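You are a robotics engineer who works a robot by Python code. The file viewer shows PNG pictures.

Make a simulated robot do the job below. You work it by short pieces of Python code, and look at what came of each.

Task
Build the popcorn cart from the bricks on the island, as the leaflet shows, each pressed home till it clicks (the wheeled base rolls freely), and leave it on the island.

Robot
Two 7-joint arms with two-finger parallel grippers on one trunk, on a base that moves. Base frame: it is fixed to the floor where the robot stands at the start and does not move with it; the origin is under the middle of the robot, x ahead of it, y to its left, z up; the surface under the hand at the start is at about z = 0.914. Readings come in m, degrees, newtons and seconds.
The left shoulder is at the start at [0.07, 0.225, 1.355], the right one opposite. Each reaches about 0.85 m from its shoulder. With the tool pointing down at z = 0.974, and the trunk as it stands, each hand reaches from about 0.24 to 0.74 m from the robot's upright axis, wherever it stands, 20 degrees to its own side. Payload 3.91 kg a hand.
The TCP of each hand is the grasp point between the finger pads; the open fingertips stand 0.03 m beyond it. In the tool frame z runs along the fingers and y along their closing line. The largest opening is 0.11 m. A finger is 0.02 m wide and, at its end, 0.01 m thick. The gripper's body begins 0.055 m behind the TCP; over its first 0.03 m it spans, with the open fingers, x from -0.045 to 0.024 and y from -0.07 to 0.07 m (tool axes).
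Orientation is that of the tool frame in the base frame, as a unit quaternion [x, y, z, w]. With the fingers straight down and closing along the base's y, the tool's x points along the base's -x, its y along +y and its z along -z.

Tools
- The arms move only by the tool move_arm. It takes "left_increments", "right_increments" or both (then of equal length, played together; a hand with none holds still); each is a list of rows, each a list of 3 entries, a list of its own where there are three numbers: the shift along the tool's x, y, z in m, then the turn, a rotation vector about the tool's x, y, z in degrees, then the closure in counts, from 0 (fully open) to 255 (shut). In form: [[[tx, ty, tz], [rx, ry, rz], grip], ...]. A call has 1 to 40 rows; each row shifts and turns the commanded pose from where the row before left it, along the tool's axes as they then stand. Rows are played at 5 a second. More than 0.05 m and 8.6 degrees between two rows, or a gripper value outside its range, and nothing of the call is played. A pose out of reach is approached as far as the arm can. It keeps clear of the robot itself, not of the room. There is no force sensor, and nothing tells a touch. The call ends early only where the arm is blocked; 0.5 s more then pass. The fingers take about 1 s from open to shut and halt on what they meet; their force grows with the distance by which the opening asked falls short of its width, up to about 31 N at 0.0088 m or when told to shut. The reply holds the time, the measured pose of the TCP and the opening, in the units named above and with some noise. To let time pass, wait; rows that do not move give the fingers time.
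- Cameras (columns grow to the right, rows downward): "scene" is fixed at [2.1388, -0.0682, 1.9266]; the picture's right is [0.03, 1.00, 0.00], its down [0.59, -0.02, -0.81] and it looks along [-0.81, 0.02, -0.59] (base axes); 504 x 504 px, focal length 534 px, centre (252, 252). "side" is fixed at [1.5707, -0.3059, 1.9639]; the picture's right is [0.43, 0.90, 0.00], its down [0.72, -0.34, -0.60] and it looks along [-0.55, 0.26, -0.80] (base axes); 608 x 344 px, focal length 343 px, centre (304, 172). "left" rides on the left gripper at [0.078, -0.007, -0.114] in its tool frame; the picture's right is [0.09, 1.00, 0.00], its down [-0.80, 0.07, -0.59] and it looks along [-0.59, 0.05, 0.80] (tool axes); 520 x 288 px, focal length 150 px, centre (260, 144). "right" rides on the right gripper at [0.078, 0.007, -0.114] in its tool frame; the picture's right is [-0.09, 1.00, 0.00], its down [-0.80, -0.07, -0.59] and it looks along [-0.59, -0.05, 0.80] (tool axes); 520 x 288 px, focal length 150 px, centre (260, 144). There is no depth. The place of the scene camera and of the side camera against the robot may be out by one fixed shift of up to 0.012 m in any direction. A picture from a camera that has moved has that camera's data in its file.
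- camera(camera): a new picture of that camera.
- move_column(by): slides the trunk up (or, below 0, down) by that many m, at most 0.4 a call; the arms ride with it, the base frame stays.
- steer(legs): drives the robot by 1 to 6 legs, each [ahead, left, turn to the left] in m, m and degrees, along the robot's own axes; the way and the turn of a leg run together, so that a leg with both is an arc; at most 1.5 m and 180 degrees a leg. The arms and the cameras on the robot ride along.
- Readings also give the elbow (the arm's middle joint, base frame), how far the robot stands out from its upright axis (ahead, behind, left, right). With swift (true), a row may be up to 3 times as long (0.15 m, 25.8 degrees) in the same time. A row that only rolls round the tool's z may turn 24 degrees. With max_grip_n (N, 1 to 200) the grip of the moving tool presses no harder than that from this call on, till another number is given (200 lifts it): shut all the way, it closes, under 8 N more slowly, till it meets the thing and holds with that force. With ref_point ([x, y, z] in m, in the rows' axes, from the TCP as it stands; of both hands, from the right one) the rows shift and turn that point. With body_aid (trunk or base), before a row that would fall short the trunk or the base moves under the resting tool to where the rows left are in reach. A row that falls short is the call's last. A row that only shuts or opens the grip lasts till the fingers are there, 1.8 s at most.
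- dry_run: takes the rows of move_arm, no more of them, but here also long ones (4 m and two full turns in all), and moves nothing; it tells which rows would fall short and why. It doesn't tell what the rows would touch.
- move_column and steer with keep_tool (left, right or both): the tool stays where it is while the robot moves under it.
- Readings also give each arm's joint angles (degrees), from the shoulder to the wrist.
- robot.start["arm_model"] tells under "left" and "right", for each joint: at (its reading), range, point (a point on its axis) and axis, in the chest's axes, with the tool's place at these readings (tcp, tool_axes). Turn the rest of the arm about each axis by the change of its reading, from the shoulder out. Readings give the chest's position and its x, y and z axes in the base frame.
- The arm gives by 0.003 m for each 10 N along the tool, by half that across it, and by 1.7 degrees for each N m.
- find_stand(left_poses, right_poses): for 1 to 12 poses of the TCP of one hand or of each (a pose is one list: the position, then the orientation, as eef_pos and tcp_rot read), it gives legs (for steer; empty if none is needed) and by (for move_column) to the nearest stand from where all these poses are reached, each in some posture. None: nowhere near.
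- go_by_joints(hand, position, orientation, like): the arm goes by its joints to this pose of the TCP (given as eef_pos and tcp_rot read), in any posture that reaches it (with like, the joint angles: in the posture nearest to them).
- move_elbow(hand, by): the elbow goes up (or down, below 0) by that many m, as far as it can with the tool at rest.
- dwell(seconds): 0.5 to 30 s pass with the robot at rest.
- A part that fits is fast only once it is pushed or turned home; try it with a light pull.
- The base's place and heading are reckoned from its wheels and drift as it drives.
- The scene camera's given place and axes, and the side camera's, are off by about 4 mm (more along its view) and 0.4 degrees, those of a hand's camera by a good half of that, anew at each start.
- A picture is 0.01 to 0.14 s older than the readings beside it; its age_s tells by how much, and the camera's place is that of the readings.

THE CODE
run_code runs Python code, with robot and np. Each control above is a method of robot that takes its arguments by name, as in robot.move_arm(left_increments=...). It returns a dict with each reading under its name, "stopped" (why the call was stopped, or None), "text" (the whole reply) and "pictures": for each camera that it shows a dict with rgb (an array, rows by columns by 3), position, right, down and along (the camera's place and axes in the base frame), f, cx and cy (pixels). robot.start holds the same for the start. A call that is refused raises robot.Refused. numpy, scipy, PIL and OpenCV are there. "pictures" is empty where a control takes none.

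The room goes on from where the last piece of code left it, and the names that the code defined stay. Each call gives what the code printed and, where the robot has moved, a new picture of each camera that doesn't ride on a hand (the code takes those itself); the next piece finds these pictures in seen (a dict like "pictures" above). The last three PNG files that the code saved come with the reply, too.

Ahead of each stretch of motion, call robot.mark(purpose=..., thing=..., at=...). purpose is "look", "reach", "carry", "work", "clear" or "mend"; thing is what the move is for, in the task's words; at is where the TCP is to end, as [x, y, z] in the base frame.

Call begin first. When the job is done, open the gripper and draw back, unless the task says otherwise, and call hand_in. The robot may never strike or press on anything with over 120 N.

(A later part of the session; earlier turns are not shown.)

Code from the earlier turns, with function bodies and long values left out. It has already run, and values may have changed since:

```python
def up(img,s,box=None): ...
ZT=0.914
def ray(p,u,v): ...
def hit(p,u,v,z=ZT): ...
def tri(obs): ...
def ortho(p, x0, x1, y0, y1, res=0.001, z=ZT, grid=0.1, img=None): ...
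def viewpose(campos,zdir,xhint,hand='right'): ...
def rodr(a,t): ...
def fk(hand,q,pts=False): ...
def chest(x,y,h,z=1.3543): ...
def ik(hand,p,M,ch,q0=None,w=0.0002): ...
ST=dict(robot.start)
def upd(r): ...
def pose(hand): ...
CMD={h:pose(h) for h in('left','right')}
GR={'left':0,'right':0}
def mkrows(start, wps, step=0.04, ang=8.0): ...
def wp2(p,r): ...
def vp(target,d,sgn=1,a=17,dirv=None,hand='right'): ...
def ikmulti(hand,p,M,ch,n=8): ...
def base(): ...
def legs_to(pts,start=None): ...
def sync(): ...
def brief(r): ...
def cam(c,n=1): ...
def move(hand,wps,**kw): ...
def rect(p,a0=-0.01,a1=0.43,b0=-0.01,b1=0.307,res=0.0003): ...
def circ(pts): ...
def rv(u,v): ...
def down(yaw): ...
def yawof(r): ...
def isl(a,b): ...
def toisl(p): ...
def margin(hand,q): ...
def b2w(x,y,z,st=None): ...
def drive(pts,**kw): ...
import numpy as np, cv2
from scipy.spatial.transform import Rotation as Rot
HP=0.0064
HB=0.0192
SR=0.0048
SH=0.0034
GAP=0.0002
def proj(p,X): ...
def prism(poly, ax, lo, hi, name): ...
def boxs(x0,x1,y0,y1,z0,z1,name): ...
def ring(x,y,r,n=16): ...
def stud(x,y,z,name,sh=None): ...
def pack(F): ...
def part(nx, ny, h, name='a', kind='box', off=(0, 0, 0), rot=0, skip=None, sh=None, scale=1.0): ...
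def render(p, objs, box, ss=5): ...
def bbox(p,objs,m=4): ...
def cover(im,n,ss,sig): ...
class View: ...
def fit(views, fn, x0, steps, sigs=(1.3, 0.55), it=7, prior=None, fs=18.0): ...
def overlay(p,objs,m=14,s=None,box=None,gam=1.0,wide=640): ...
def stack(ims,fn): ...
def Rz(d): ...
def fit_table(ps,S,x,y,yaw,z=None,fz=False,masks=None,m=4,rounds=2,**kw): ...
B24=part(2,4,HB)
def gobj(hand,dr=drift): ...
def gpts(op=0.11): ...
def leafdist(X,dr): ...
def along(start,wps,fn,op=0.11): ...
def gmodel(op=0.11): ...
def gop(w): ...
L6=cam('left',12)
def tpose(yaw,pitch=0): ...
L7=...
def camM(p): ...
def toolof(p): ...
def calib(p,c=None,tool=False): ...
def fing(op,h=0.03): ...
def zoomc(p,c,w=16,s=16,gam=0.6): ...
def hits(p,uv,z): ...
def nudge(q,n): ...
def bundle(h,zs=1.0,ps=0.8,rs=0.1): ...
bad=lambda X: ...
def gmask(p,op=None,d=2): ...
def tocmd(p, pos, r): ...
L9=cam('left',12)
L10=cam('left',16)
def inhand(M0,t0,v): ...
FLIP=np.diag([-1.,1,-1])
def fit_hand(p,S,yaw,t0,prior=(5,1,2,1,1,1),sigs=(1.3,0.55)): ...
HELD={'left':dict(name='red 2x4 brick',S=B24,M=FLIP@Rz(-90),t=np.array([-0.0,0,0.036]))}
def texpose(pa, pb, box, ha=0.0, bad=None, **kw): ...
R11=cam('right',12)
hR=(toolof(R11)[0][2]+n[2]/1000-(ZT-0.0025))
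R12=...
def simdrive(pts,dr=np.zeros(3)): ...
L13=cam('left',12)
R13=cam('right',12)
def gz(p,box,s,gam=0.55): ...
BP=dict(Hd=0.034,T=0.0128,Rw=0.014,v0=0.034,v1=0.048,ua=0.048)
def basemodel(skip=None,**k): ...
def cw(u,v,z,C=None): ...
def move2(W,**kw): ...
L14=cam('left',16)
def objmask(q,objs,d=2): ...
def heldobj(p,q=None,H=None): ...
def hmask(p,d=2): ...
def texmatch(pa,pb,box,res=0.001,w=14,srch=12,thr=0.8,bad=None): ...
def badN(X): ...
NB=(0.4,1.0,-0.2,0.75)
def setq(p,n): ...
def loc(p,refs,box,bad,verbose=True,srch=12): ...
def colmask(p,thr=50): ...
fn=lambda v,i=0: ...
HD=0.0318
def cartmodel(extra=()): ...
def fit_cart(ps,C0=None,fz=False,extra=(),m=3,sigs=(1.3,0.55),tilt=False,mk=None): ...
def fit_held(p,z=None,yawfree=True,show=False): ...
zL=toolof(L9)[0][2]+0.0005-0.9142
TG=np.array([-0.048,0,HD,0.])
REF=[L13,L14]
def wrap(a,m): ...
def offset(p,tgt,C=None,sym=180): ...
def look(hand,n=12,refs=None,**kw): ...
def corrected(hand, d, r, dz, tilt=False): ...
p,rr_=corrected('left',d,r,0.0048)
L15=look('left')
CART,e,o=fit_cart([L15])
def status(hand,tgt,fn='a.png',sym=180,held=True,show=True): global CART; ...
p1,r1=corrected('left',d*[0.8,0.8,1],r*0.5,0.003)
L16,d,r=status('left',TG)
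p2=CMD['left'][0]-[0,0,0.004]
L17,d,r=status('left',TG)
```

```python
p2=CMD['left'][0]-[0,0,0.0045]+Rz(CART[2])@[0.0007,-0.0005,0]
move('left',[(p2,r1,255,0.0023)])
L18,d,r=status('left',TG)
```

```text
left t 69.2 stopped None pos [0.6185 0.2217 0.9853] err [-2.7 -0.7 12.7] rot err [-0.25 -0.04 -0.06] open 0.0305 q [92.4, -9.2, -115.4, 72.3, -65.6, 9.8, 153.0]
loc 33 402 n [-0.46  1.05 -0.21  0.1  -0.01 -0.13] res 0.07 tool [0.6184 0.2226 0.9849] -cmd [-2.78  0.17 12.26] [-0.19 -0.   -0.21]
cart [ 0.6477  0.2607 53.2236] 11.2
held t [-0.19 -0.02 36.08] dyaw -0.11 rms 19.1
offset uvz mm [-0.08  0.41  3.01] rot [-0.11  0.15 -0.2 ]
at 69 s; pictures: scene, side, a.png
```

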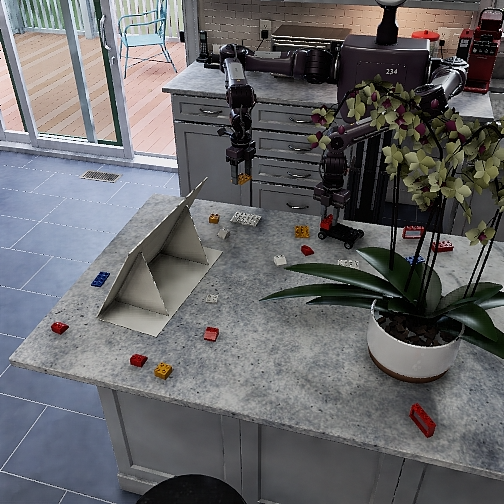

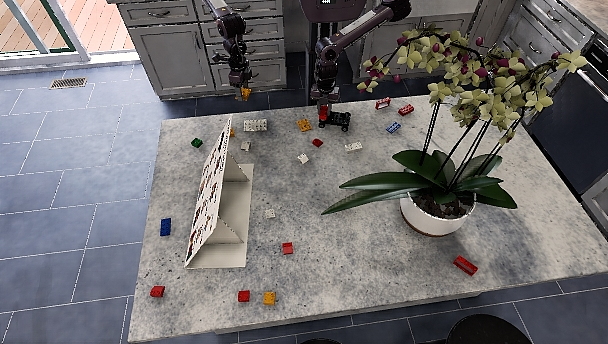

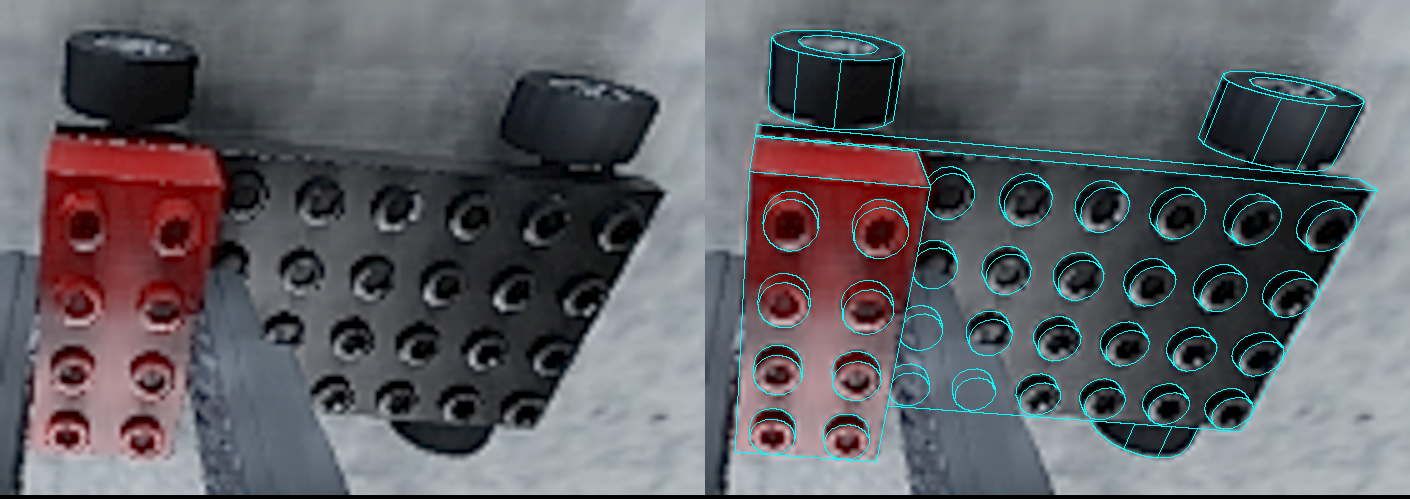

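```python
pc=CMD['left'][0];p3=np.r_[L18['tool'][0][:2]+[0.0003,-0.0012],L18['tool'][0][2]+0.0045]
move('left',[(p3,r1,255,0.0045)])
L19,d,r=status('left',TG)
print(fit_cart([L19],fz=True,tilt=True)[:2],fit_cart([L18],fz=True,tilt=True)[:2])
stack([np.hstack([gz(p,(240,60,375,160),6) for p in(L18,L19)])],'b.png')
```

```text
left t 70.4 stopped None pos [0.6179 0.2227 0.9884] err [-0.8  1.3 -1. ] rot err [-0.11  0.04 -0.2 ] open 0.0305 q [92.9, -8.5, -114.5, 74.1, -66.4, 9.2, 153.9]
loc 34 409 n [ 0.43 -0.04 -1.52  0.12 -0.12 -0.12] res 0.09 tool [0.6179 0.2233 0.9883] -cmd [-0.79  1.95 -1.1 ] [-0.02  0.05 -0.17]
cart [ 0.6481  0.2612 53.2499] 11.5
held t [-0.19  0.01 36.08] dyaw -0.07 rms 19.4
offset uvz mm [-0.33  1.47  6.4 ] rot [ 0.03  0.04 -0.19]
(array([ 0.6483,  0.2612, 53.173 , -0.0003,  0.1706,  0.5426]), np.float64(11.382870437540193)) (array([ 0.6477,  0.2607, 53.069 ,  0.    ,  0.3826,  0.7383]), np.float64(11.060554105418364))
at 70 s; pictures: scene, side, a.png, b.png
```

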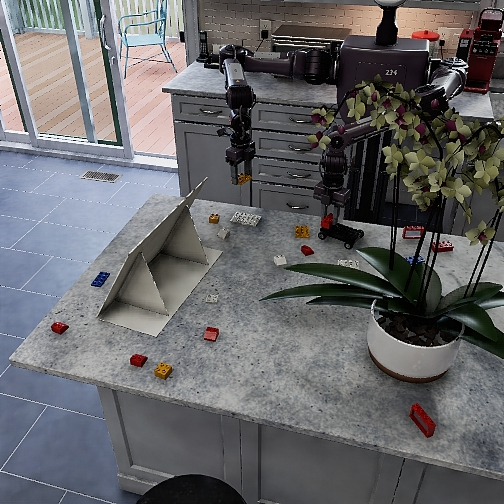

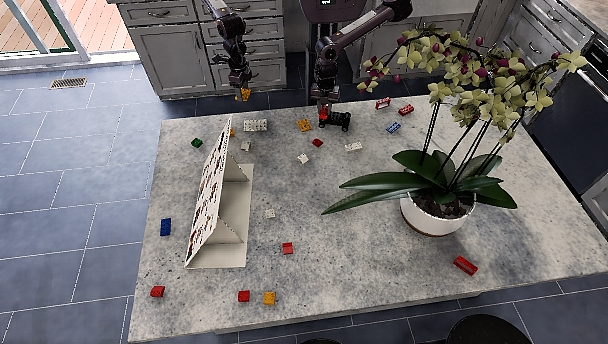

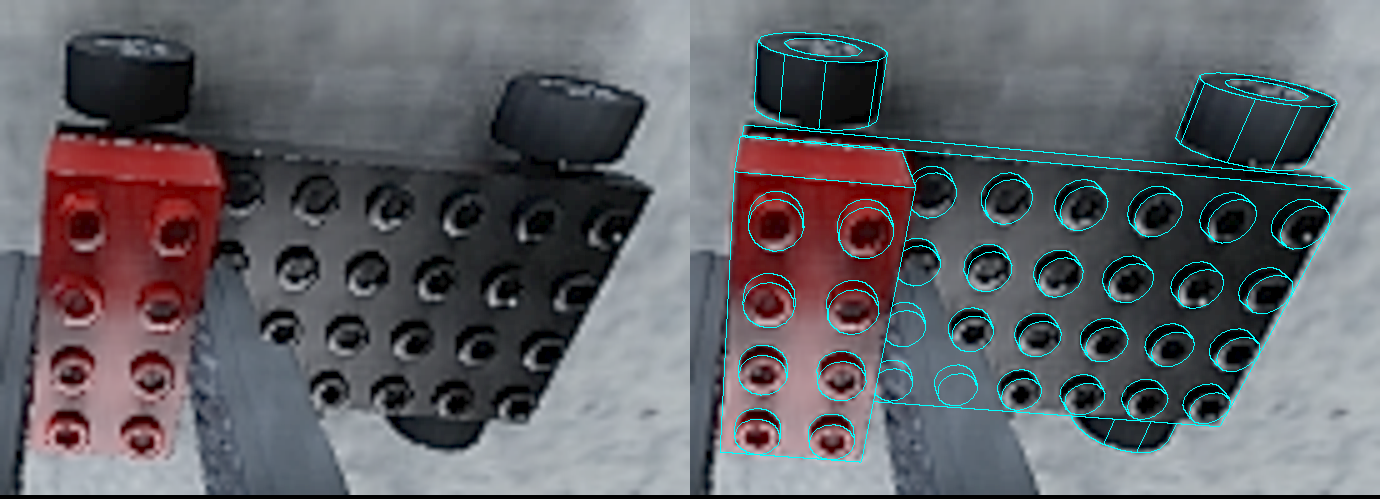

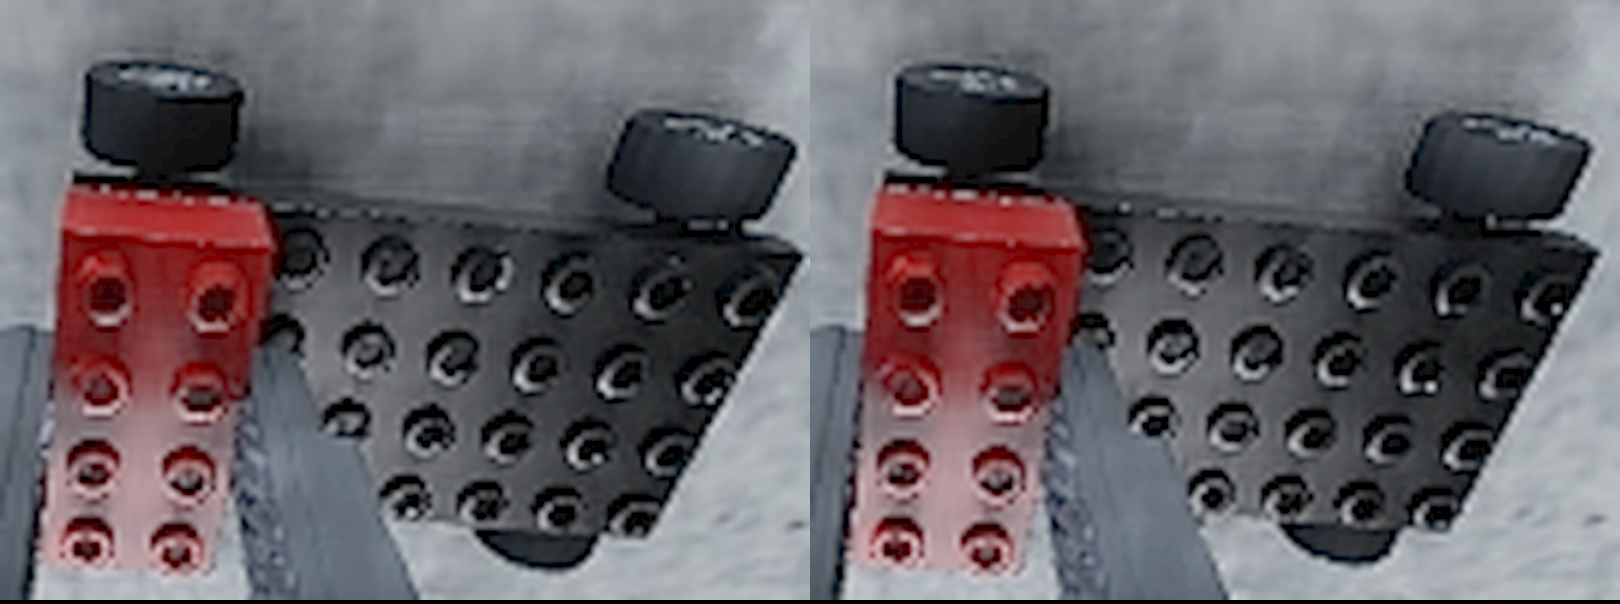

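```python
SI=0.62
def stud(x,y,z,name,sh=None):
    sh=SH if sh is None else sh
    F=prism(ring(x,y,SR),2,z,z+sh,name+'st');F.append((np.c_[ring(x,y,SR*SI),np.full(16,z+sh)],name+'in'));return F
def shape_fit(ps,nx,ny,h,M0,z):
    def fn(v,i=0):
        global SR,SH,SI,GAP
        SR,SH,SI,GAP=v[3],v[4],v[5],v[6]
        return [(part(nx,ny,v[7]),Rz(v[2])@M0,np.array([v[0],v[1],z]))]
    v=np.array([0,0,0,0.0046,0.0034,0.6,0.0002,h])
    vs=[View(calib(p,tool=True),fn(v),m=3,mask=gmask(p,d=1),ss=7) for p in ps]
    v,e=fit(vs,fn,v,[3e-4,3e-4,.5,3e-4,5e-4,.06,3e-4,6e-4],sigs=(0.7,0.55),prior=[.005,.002,1,.002,.003,.3,.001,.002],it=10);print((v*[1e3,1e3,1,1e3,1e3,1,1e3,1e3]).round(2),e)
    return overlay(calib(ps[0],tool=True),fn(v),m=5,gam=0.7)
ims=[shape_fit([L9,L10,L13,L14],2,4,HB,FLIP@Rz(-90),zL),shape_fit([R11,R12,R13],3,4,HP,FLIP,hR)];stack(ims,'a.png')
SR,SH,SI,GAP=0.0048,0.0034,0.62,0.0002
stack([gz(L18,(240,72,310,112),20,0.5),gz(L7,(8,240,62,280),16,0.8),gz(L6,(400,145,450,185),16,0.6)],'b.png')
```

```text
[ 0.02  0.08 -0.23  4.23  4.96  0.73  0.39 18.4 ] 16.674455814039497
[ 0.11 -0.11 -0.08  4.57  4.46  0.64  0.73  6.  ] 14.353478788730728
at 70 s; pictures: a.png
```

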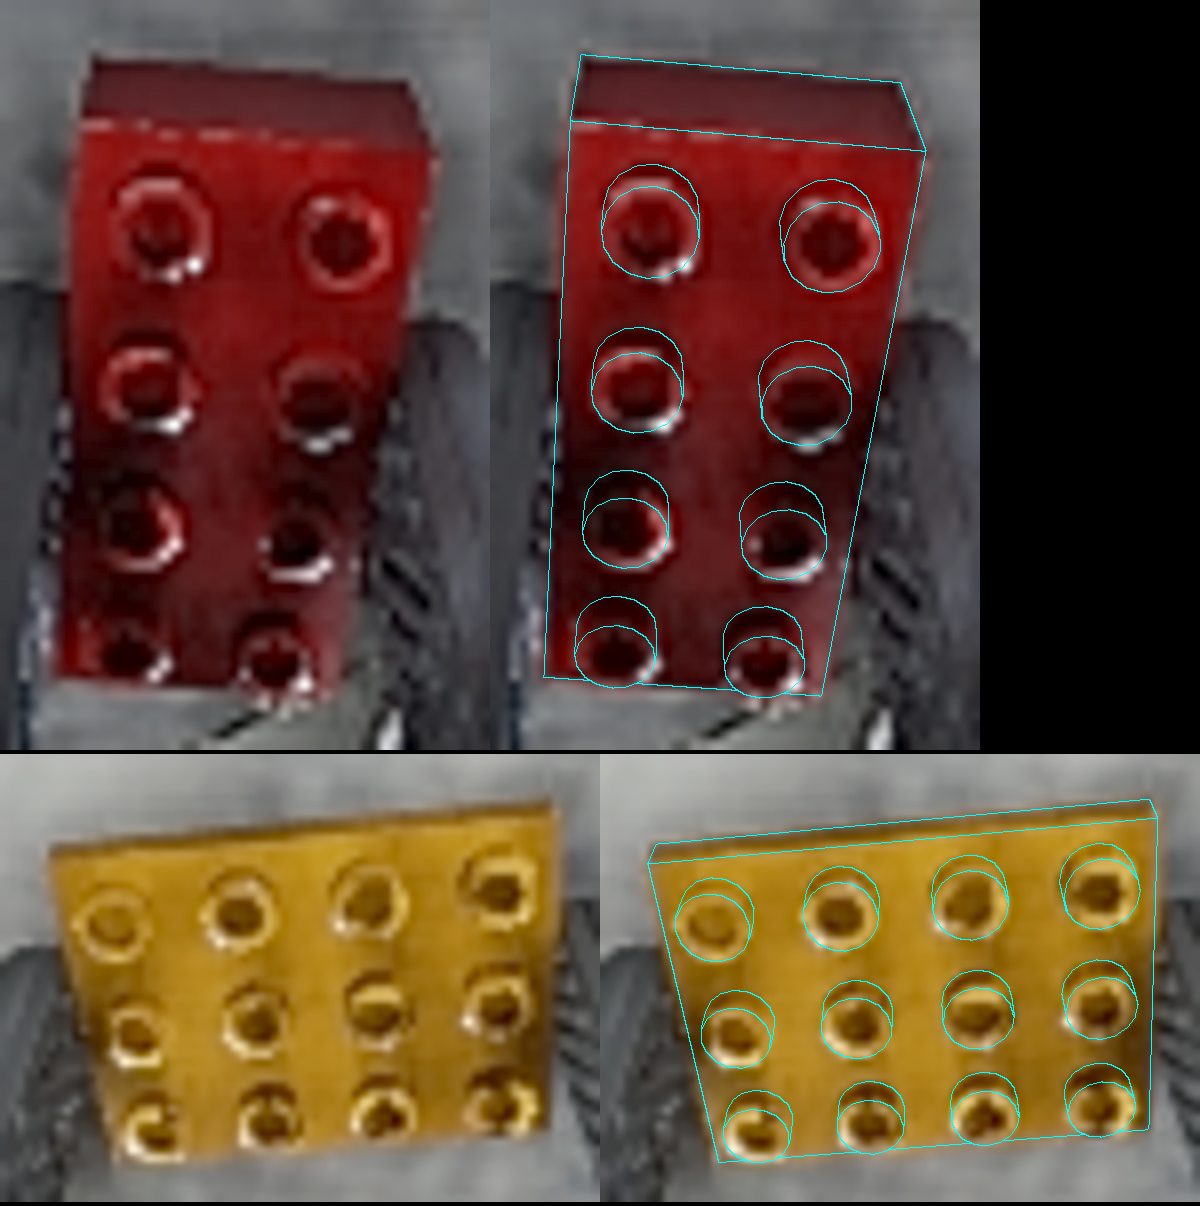

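View /workdir/runs/start0/b.png

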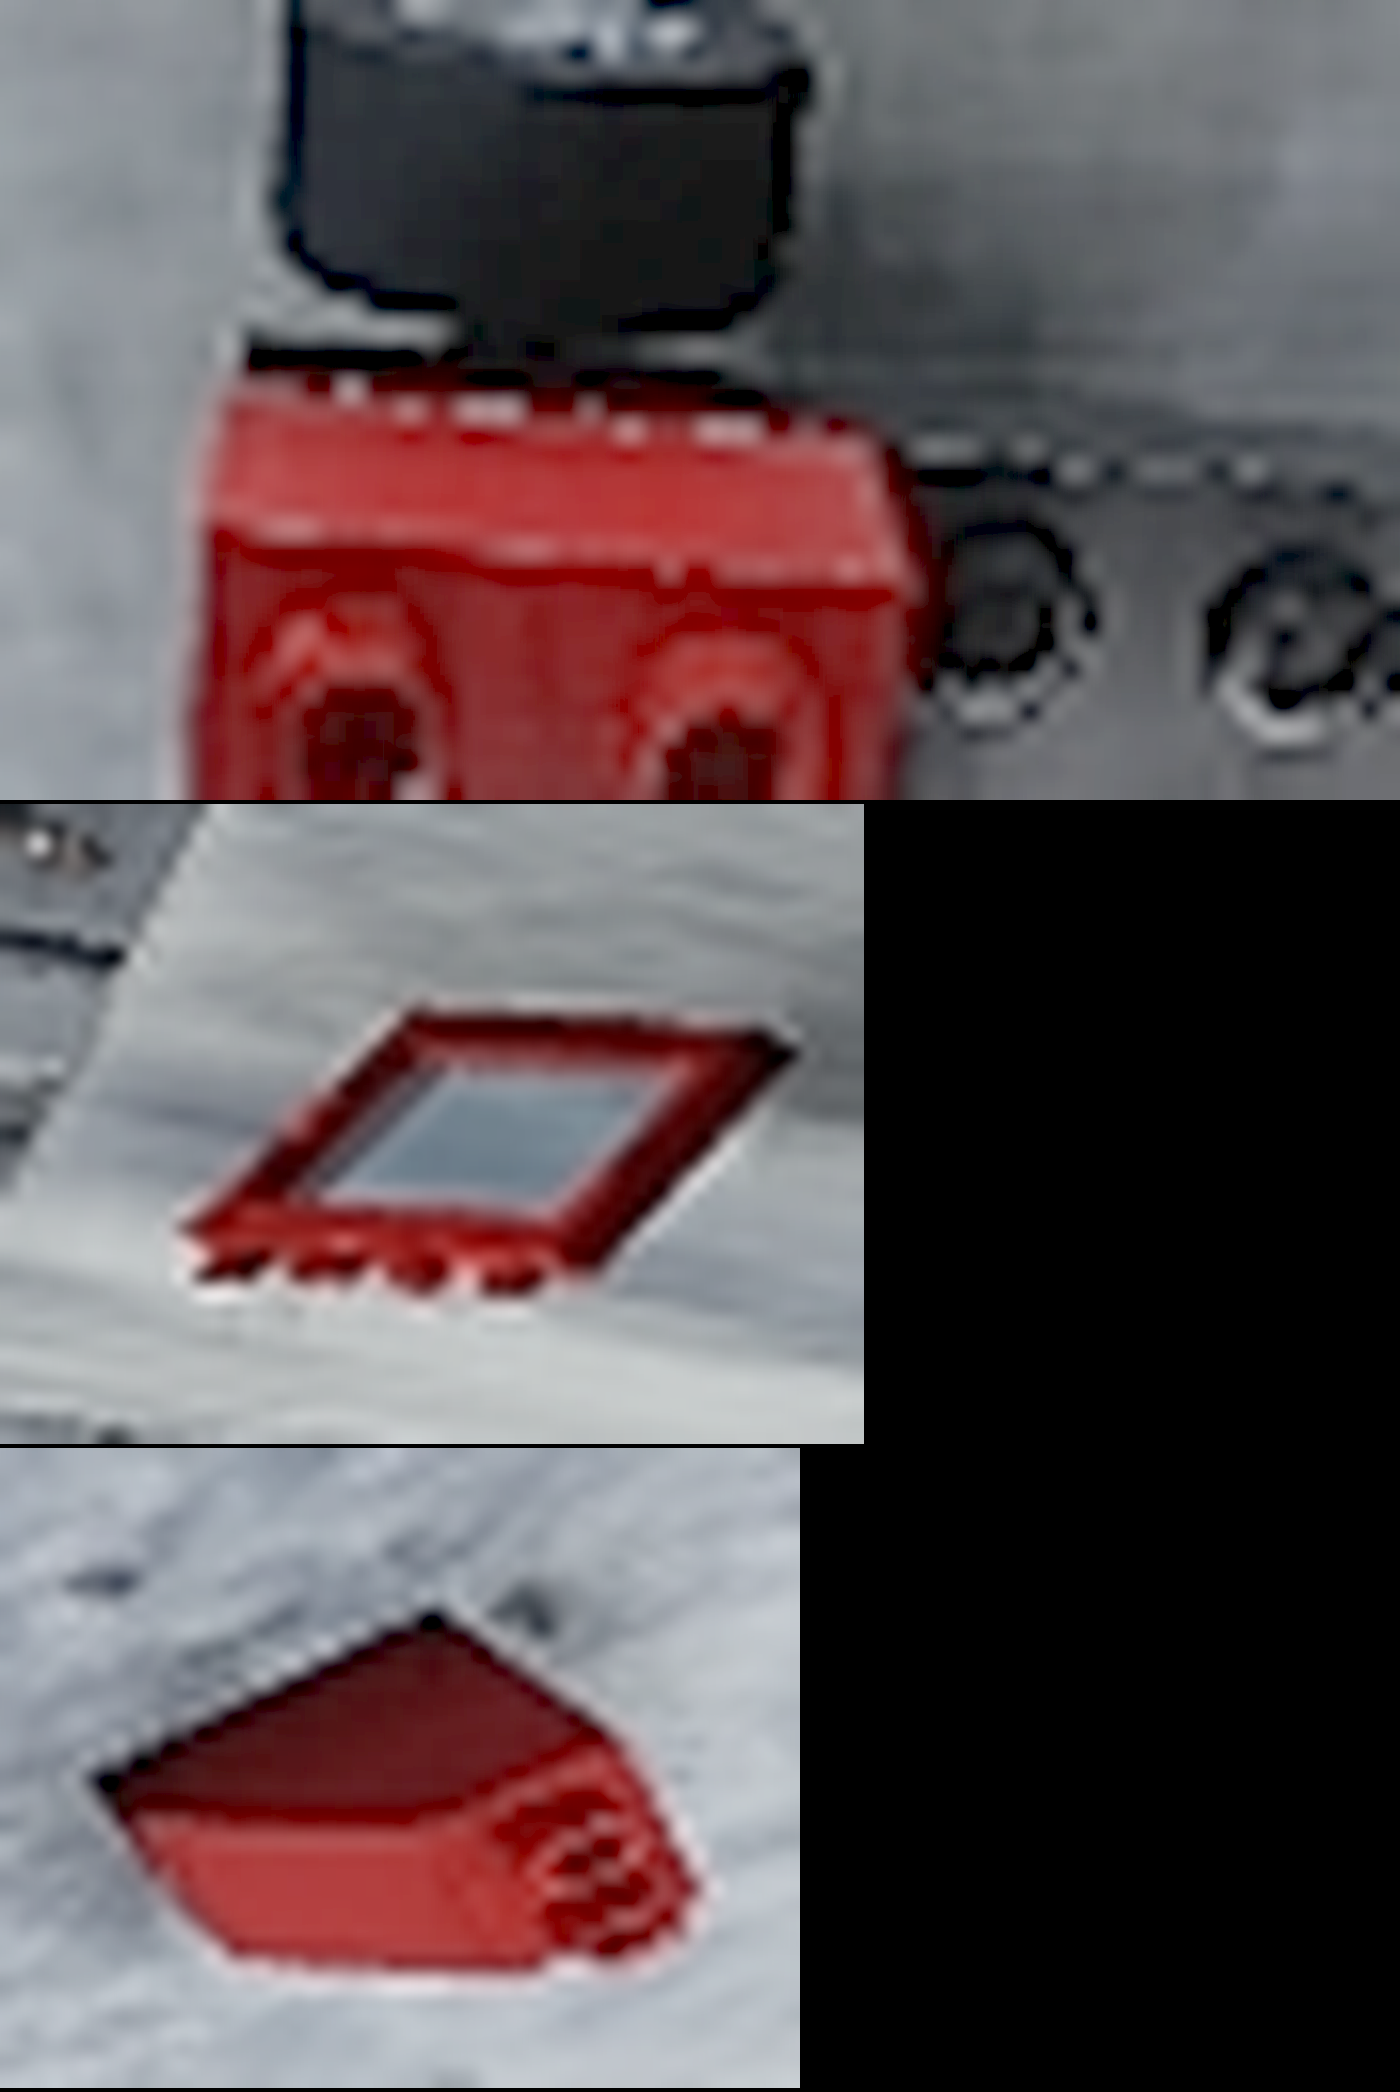

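```python
SR,SH,SI,GAP=0.0046,0.0045,0.66,0.0002
B24=part(2,4,HB);P34=part(3,4,HP);SL=part(2,2,HB,kind='slope');HELD['left']['S']=B24;HELD['right']['S']=P34
print(fit_cart([L13,L14],fz=True)[:2])
for p in(L14,L15,L16,L18,L19):
    print(p['id'],fit_cart([p],fz=True)[0]);C=fit_cart([p])[0];M,t=fit_held(p);offset(p,TG,C)
for p in(L9,L10,L13,L14): fit_hand(p,B24,-90,[0,0,0.036],prior=(5,1,2,.2,.2,1))
```

```text
(array([ 0.6488,  0.2618, 53.2829, -0.0002]), np.float64(11.520288255697402))
29 [ 0.6491  0.2621 53.2438 -0.0009]
held t [ 0.18  0.07 36.08] dyaw -0.14 rms 18.9
offset uvz mm [ 0.08 -0.61 16.08] rot [-0.03  0.07  0.29]
30 [ 0.649   0.2622 53.2378 -0.001 ]
held t [ 0.11  0.06 36.08] dyaw -0.15 rms 18.9
offset uvz mm [ 1.   -0.26  3.59] rot [ 0.03  0.06 -0.21]
31 [ 0.6485  0.2615 53.2166 -0.0009]
held t [ 0.11  0.07 36.08] dyaw -0.21 rms 18.6
offset uvz mm [0.14 0.3  3.03] rot [-0.09  0.09 -0.19]
33 [ 0.648   0.2608 53.1671 -0.0009]
held t [ 0.11  0.08 36.08] dyaw -0.26 rms 19.0
offset uvz mm [0.14 0.27 3.01] rot [-0.11  0.15 -0.19]
34 [ 0.6483  0.2613 53.1881 -0.0009]
held t [ 0.15  0.08 36.08] dyaw -0.12 rms 19.3
offset uvz mm [0.01 1.1  6.4 ] rot [ 0.03  0.04 -0.11]
in hand t [-0.58  0.12 37.5 ] rot [-0.03 -0.25 -0.22] rms 15.2
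in hand t [-1.05  0.06 38.15] rot [ 0.14 -0.22 -0.  ] rms 14.3
in hand t [-0.54  0.4  37.48] rot [-0.24  0.04 -0.55] rms 18.3
in hand t [-0.29  0.14 37.38] rot [-0.03  0.65 -0.09] rms 18.5
at 70 s; pictures: none, as the robot has not moved
```

```python
HD=0.0316;BP['Hd']=HD;TG=np.array([-0.048,0,HD,0.])
HELD['left']['t']=np.array([0.00012,0.00007,zL])
CART=fit_cart([L19])[0];d,r=offset(L19,TG)
robot.mark(purpose='mend',thing='red 2x4 brick',at=cw(-0.048,0,HD+0.036).tolist())
p1,r1=corrected('left',d,r*0.5,0.016);p2,_=corrected('left',d,r*0.5,0.0056)
move('left',[(p1,r1,255,0.005),(p2,r1,255,0.0035)])
L20,d,r=status('left',TG,show=False)
```

```text
offset uvz mm [-0.2   1.39  6.6 ] rot [ 0.03  0.04 -0.09]
left t 71.6 stopped None pos [0.6189 0.2212 0.9875] err [-1.1  0.5 -0.9] rot err [ 0.    0.   -0.25] open 0.0305 q [92.6, -8.6, -114.4, 73.6, -66.6, 9.1, 153.5]
loc 35 412 n [ 0.87  1.5   0.34  0.08 -0.05 -0.14] res 0.08 tool [0.6189 0.2234 0.9885] -cmd [-1.06  2.65  0.07] [ 0.03  0.06 -0.2 ]
cart [ 0.6479  0.2611 53.2323] 11.0
held t [ 0.1   0.   36.08] dyaw -0.06 rms 18.8
offset uvz mm [0.45 0.83 6.77] rot [ 0.06  0.02 -0.16]
at 72 s; pictures: scene, side
```

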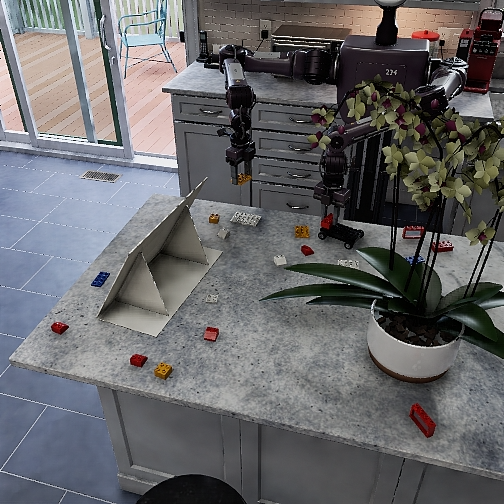

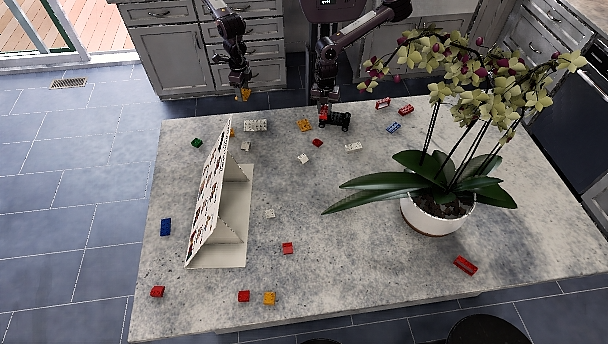

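```python
L21,d,r=status('left',TG,show=False);print(ST['clock'],L20['position'],L21['position'])
print({k:v for k,v in robot.camera(camera='left').items() if k!='pictures'})
```

```text
loc 36 413 n [ 0.87  1.5   0.33  0.08 -0.05 -0.14] res 0.08 tool [0.6189 0.2234 0.9885] -cmd [-1.06  2.65  0.07] [ 0.03  0.06 -0.2 ]
cart [ 0.648   0.2611 53.2424] 11.0
held t [ 0.12  0.03 36.08] dyaw -0.07 rms 18.9
offset uvz mm [0.39 0.88 6.77] rot [ 0.06  0.02 -0.17]
71.6 [0.5516 0.2631 1.1022] [0.5516 0.2631 1.1022]
{'stopped': None, 'text': 'taken', 'taken': ''}
at 72 s; pictures: none, as the robot has not moved
```

```python
def hold(hand,n=1):
    return [(CMD[hand][0],CMD[hand][1],GR[hand])]*n
p2,r1=corrected('left',d,r*0.5,0.0048)
move('left',[(p2,r1,255),(p2,r1,255)])
L22,d,r=status('left',TG,show=False)
```

```text
left t 72.1 stopped None pos [0.6198 0.2212 0.987 ] err [-0.6  1.3  0.6] rot err [-0.11  0.04 -0.33] open 0.0305 q [92.4, -8.7, -114.6, 73.1, -66.4, 9.1, 153.2]
loc 37 404 n [-0.14  2.5   0.85  0.12 -0.03 -0.05] res 0.08 tool [0.6197 0.2225 0.9864] -cmd [-0.72  2.66 -0.02] [ 0.01  0.09 -0.29]
cart [ 0.6479  0.261  53.3155] 10.8
held t [ 0.13  0.03 36.08] dyaw -0.1 rms 18.8
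offset uvz mm [ 0.36 -0.22  4.72] rot [ 0.07  0.05 -0.25]
at 72 s; pictures: scene, side
```

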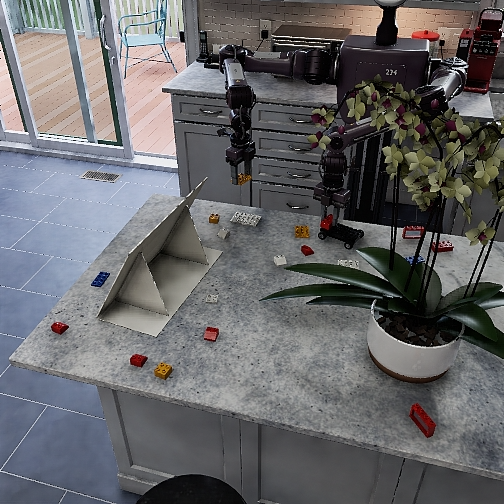

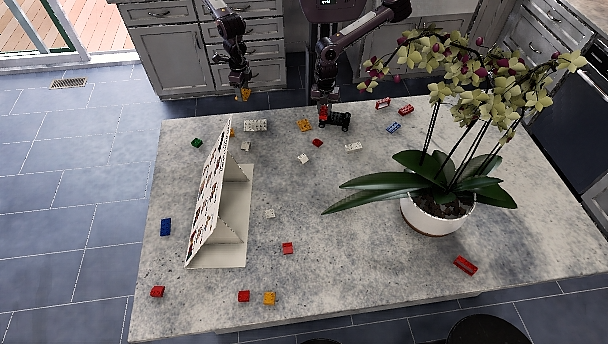

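```python
robot.mark(purpose='work',thing='red 2x4 brick',at=cw(-0.048,0,HD+0.036).tolist())
p1,r1=corrected('left',d*[0.7,0.5,1],r*0.8,0.002);p2=p1-[0,0,0.008]
move('left',[(p1,r1,255,0.0015),(p2,r1,255,0.0027),(p2,r1,255)])
L23,d,r=status('left',TG)
```

```text
left t 73.4 stopped None pos [0.6194 0.2186 0.9856] err [-0.8 -1.2  9.9] rot err [ 0.22 -0.07  0.08] open 0.0305 q [93.6, -10.1, -116.0, 72.3, -65.6, 11.2, 154.4]
loc 38 402 n [-0.27 -0.29  0.18  0.08 -0.01 -0.15] res 0.07 tool [0.6183 0.2201 0.9849] -cmd [-1.93  0.35  9.17] [ 0.38 -0.02  0.03]
cart [ 0.6466  0.2593 53.3086] 11.1
held t [ 0.11  0.03 36.08] dyaw -0.11 rms 18.7
offset uvz mm [-0.09 -0.5   3.19] rot [ 0.21 -0.31  0.28]
at 74 s; pictures: scene, side, a.png
```

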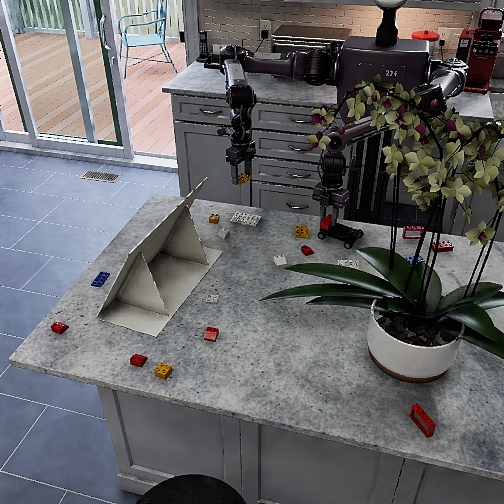

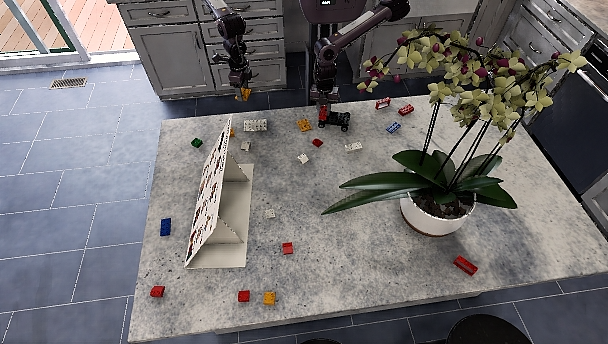

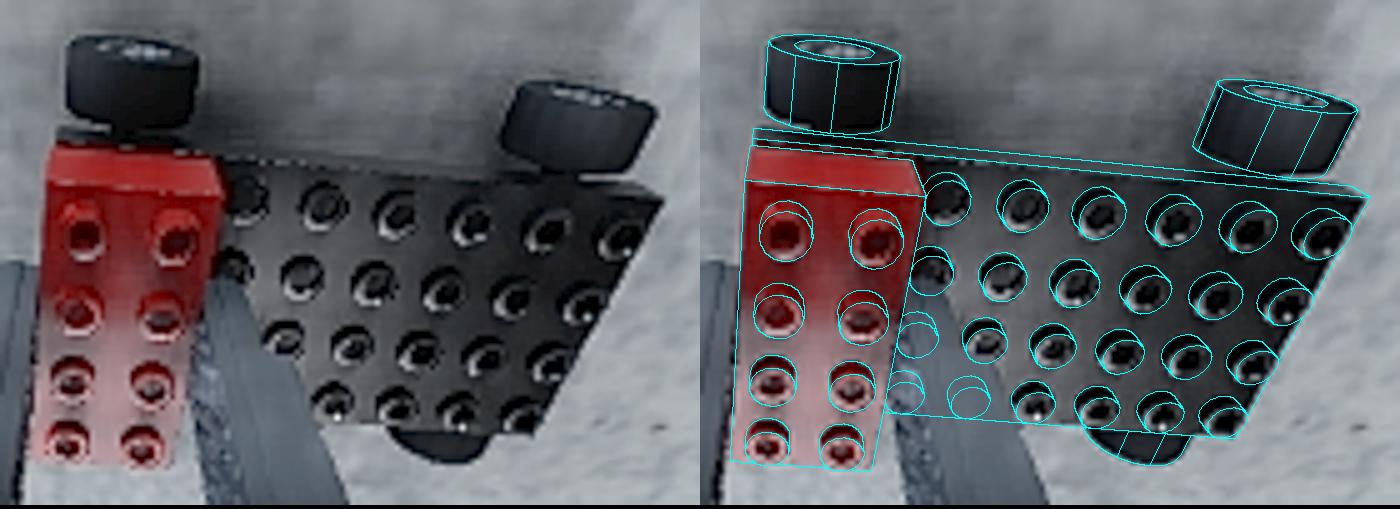

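```python
p2=CMD['left'][0]-[0,0,0.0075]+Rz(CART[2])@[0.0,0.0005,0]
move('left',[(p2,r1,255,0.0026),(p2,r1,255)])
L24,d,r=status('left',TG)
```

```text
left t 74.8 stopped None pos [0.6193 0.2185 0.9854] err [-0.5 -1.5 17.2] rot err [ 0.58 -0.43  0.33] open 0.0305 q [93.3, -10.6, -116.1, 71.4, -65.9, 11.2, 154.3]
loc 39 402 n [-1.23  2.34 -0.45  0.06 -0.04 -0.21] res 0.07 tool [0.6182 0.22   0.9847] -cmd [-1.59 -0.03 16.47] [ 0.56 -0.27  0.21]
cart [ 0.6466  0.2594 53.3008] 11.0
held t [ 0.07 -0.05 36.08] dyaw 0.12 rms 19.0
offset uvz mm [-0.1  -0.58  2.99] rot [ 0.11 -0.61  0.47]
at 75 s; pictures: scene, side, a.png
```

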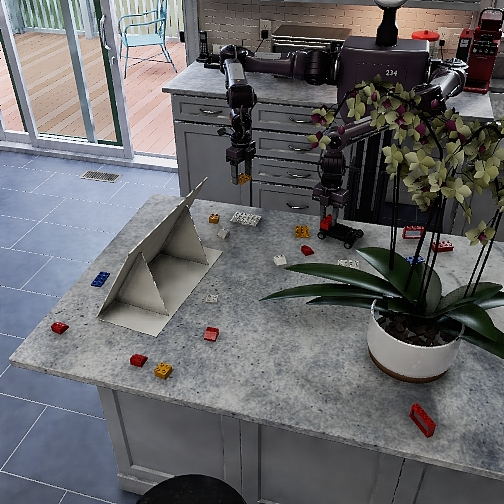

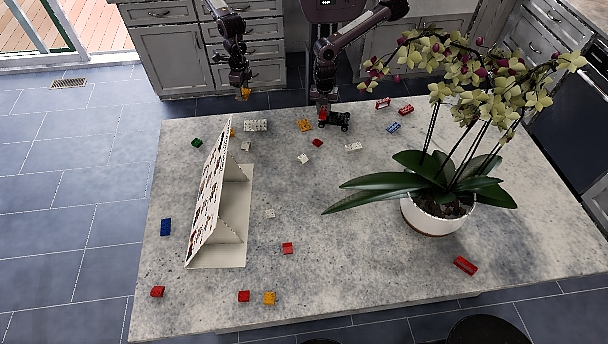

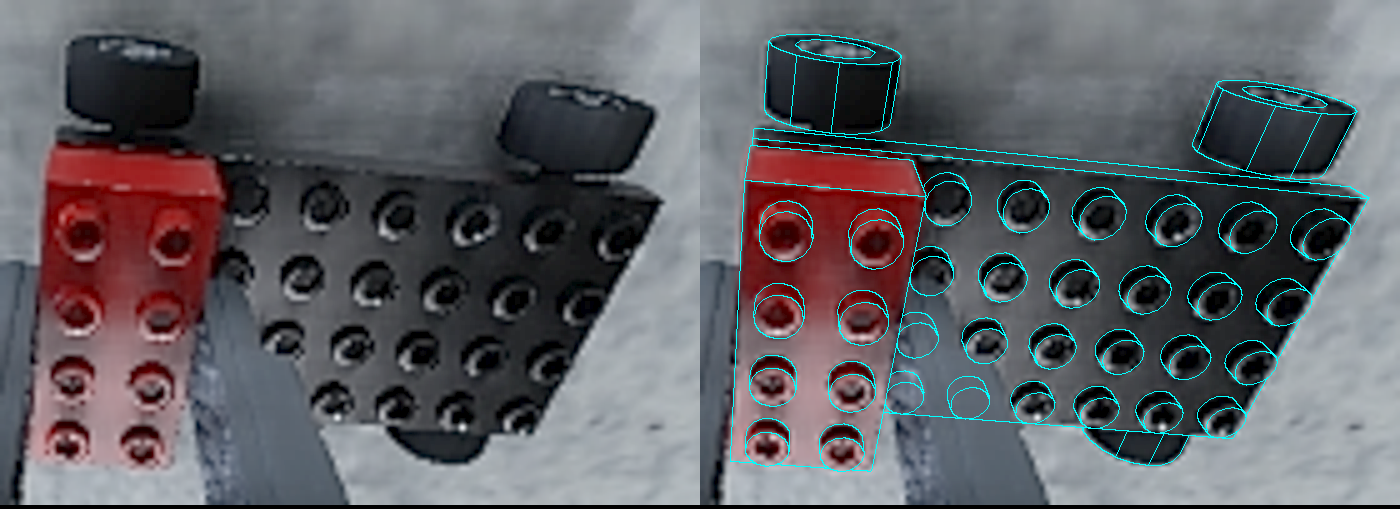

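```python
for p in(L9,L14,L15,L16,L17,L18,L19,L22,L23,L24):
    s=p['st'];a,B=fk('left',s['left_joint angles']);Rc=np.array(s['chest axes']).T;X=np.array(s['chest position'])+Rc@a
    print(p['id'],'fk-read',((X-s['left_eef_pos'])*1000).round(1),'chest',s['chest position'],np.round(s['chest axes'][2],4),s['trunk travel left (down, up)'],'right',s['right_eef_pos'],'elbow',s['left_elbow'])
S24=cam('scene',24);D24=cam('side',24);R24=cam('right',12)
stack([np.hstack([gz(S24,(310,200,370,256),12),gz(D24,(308,92,358,139),14.3)[:672]])],'a.png')
up(R24['rgb'],2.5).save('c.png')
```

```text
18 fk-read [ 2.1 -3.2  1.6] chest [1.3618, -0.8047, 1.3581] [-0.0007  0.0034  1.    ] [-0.85, 0.09] right [1.5345, -0.309, 1.2744] elbow [0.8736, -0.6564, 1.342]
29 fk-read [-2.1  2.5  1.2] chest [0.2228, 0.4379, 1.3536] [ 0.0029 -0.0035  1.    ] [-0.849, 0.091] right [0.4607, -0.0723, 1.0693] elbow [0.6143, 0.4946, 1.3717]
30 fk-read [-3.3  2.   2.4] chest [0.2228, 0.4379, 1.3536] [ 0.0029 -0.0035  1.    ] [-0.849, 0.091] right [0.4605, -0.0722, 1.0693] elbow [0.6115, 0.4944, 1.365]
31 fk-read [-3.   2.   1.9] chest [0.2208, 0.4392, 1.3541] [ 0.002  -0.0031  1.    ] [-0.849, 0.091] right [0.462, -0.0709, 1.0702] elbow [0.6106, 0.4893, 1.3665]
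32 fk-read [-3.7 -0.6  0.9] chest [0.219, 0.4374, 1.3564] [ 0.0012 -0.0023  1.    ] [-0.849, 0.091] right [0.4596, -0.0694, 1.0704] elbow [0.6115, 0.4899, 1.3601]
33 fk-read [-3.2  0.6  1.8] chest [0.2174, 0.4397, 1.3566] [-0.0004 -0.0016  1.    ] [-0.849, 0.091] right [0.4596, -0.0703, 1.0695] elbow [0.6127, 0.4896, 1.3613]
34 fk-read [-3.   0.6  2.5] chest [0.2222, 0.4376, 1.3565] [ 0.0027 -0.0034  1.    ] [-0.849, 0.091] right [0.4613, -0.0711, 1.0702] elbow [0.6133, 0.495, 1.363]
37 fk-read [-2.1  1.4  1.2] chest [0.2223, 0.4376, 1.3566] [ 0.0029 -0.0035  1.    ] [-0.849, 0.091] right [0.4614, -0.0711, 1.0698] elbow [0.6139, 0.493, 1.3591]
38 fk-read [-4.5  1.2  2.3] chest [0.2191, 0.4386, 1.3531] [ 0.0008 -0.0026  1.    ] [-0.849, 0.091] right [0.4604, -0.071, 1.0704] elbow [0.6139, 0.4843, 1.3622]
39 fk-read [-5.4  2.3  1.9] chest [0.2165, 0.4409, 1.3531] [-0.0008 -0.0017  1.    ] [-0.849, 0.091] right [0.4595, -0.0699, 1.0713] elbow [0.6085, 0.4841, 1.3616]
at 75 s; pictures: a.png, c.png
```

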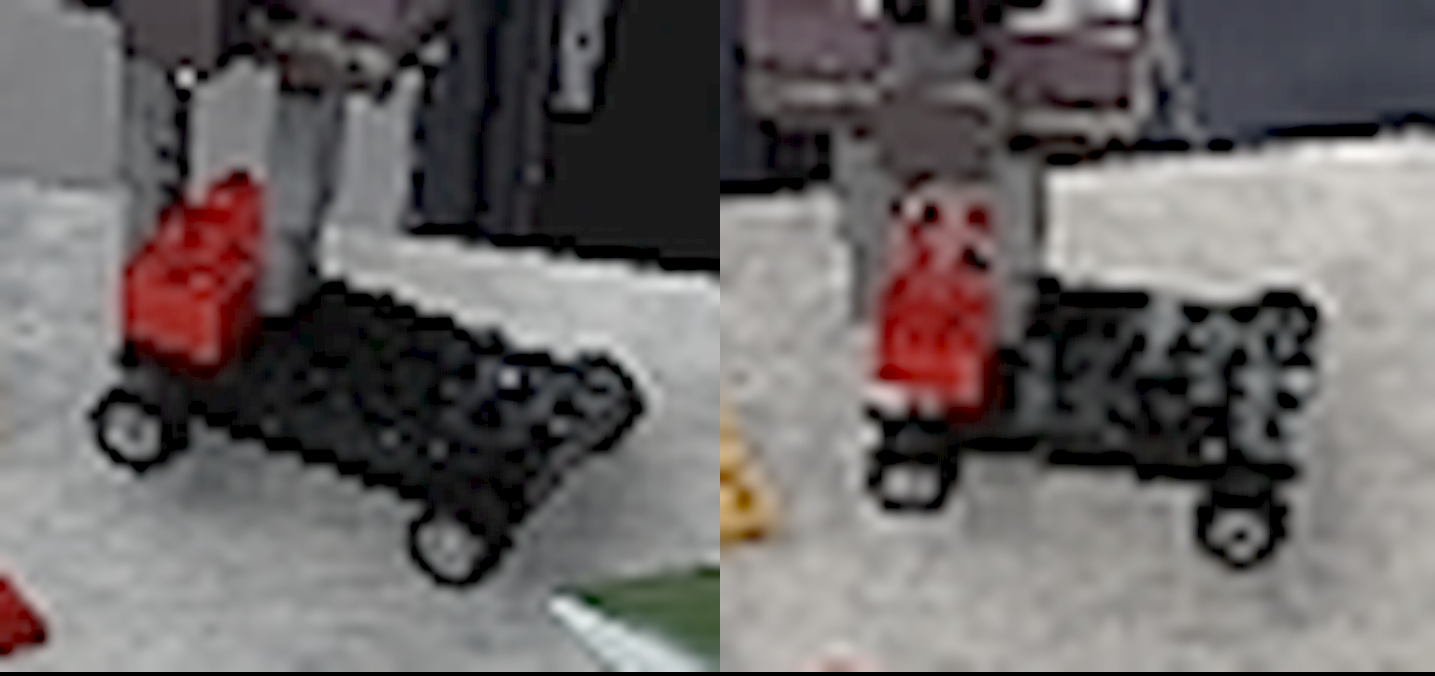

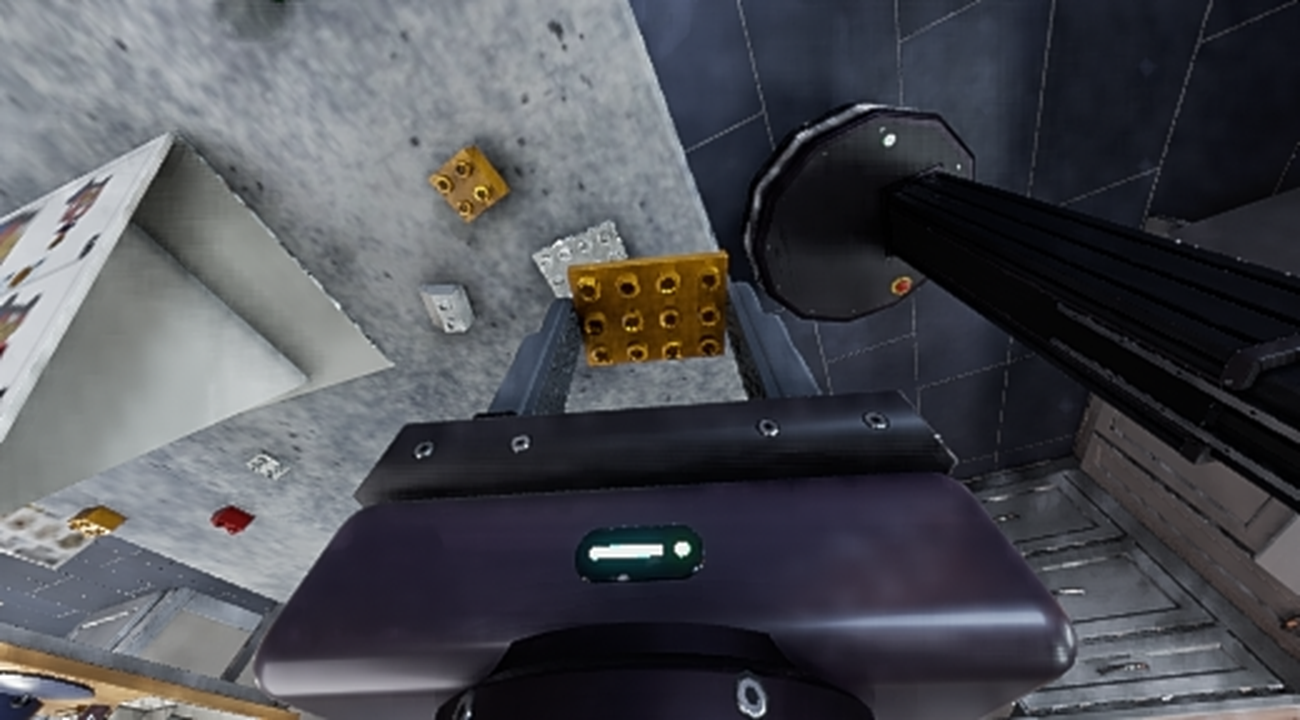

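```python
p2=CMD['left'][0]-[0,0,0.0052]
move('left',[(p2,r1,255,0.0026),(p2,r1,255)])
L25,d,r=status('left',TG);print(ST['chest axes'][2],fit_cart([L25],fz=True,tilt=True)[:2])
```

```text
left t 75.7 stopped stopped in row 3 (left hand): the arm was blocked; the commanded pose is now the measured one pos [0.6201 0.2171 0.9796] err [ 0.3 -2.9 16.6] rot err [ 0.18 -0.18  0.19] open 0.0305 q [93.1, -10.1, -115.8, 72.2, -65.6, 10.4, 154.5]
clock: 75.7
left_eef_pos: [0.6201, 0.2171, 0.9796]
left_tcp_rot: [0.311, 0.95, 0.002, 0.001]
left_opening: 0.0305
left_joint angles: [93.1, -10.1, -115.8, 72.2, -65.6, 10.4, 154.5]
left_elbow: [0.6088, 0.4884, 1.3582]
right_eef_pos: [0.4612, -0.0708, 1.0688]
right_tcp_rot: [-0.447, 0.895, 0.002, -0.002]
right_opening: 0.063
right_joint angles: [125.3, 84.6, -130.3, 111.5, -84.1, 0.9, 45.9]
right_elbow: [0.1747, -0.0914, 1.3665]
left joints allow a turn about the tool's z of: [110.0, -30.0]
trunk travel left (down, up): [-0.847, 0.093]
robot x, y, heading: [0.2186, 0.4429, -17.0]
stands out: [0.498, 0.265, 0.285, 0.592]
chest position: [0.2234, 0.4379, 1.3515]
chest axes: [[0.9572, -0.2894, -0.004], [0.2894, 0.9572, 0.0027], [0.003, -0.0037, 1.0]]
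stopped in row 3 (left hand): the arm was blocked; the commanded pose is now the measured one
loc 43 387 n [ 1.45  1.15  0.52  0.08 -0.07 -0.15] res 0.08 tool [0.6202 0.2182 0.9807] -cmd [ 0.42 -1.81 17.71] [ 0.17 -0.13  0.2 ]
cart [ 0.6479  0.2575 53.9881] 11.0
held t [ 0.08  0.03 36.08] dyaw -0.14 rms 18.7
offset uvz mm [ 0.21 -0.6  -0.97] rot [ 0.   -0.21 -0.23]
[0.003, -0.0037, 1.0] (array([ 0.6481,  0.2577, 54.0797, -0.0004,  0.1677, -0.4489]), np.float64(11.071322677907645))
at 76 s; pictures: scene, side, a.png
```

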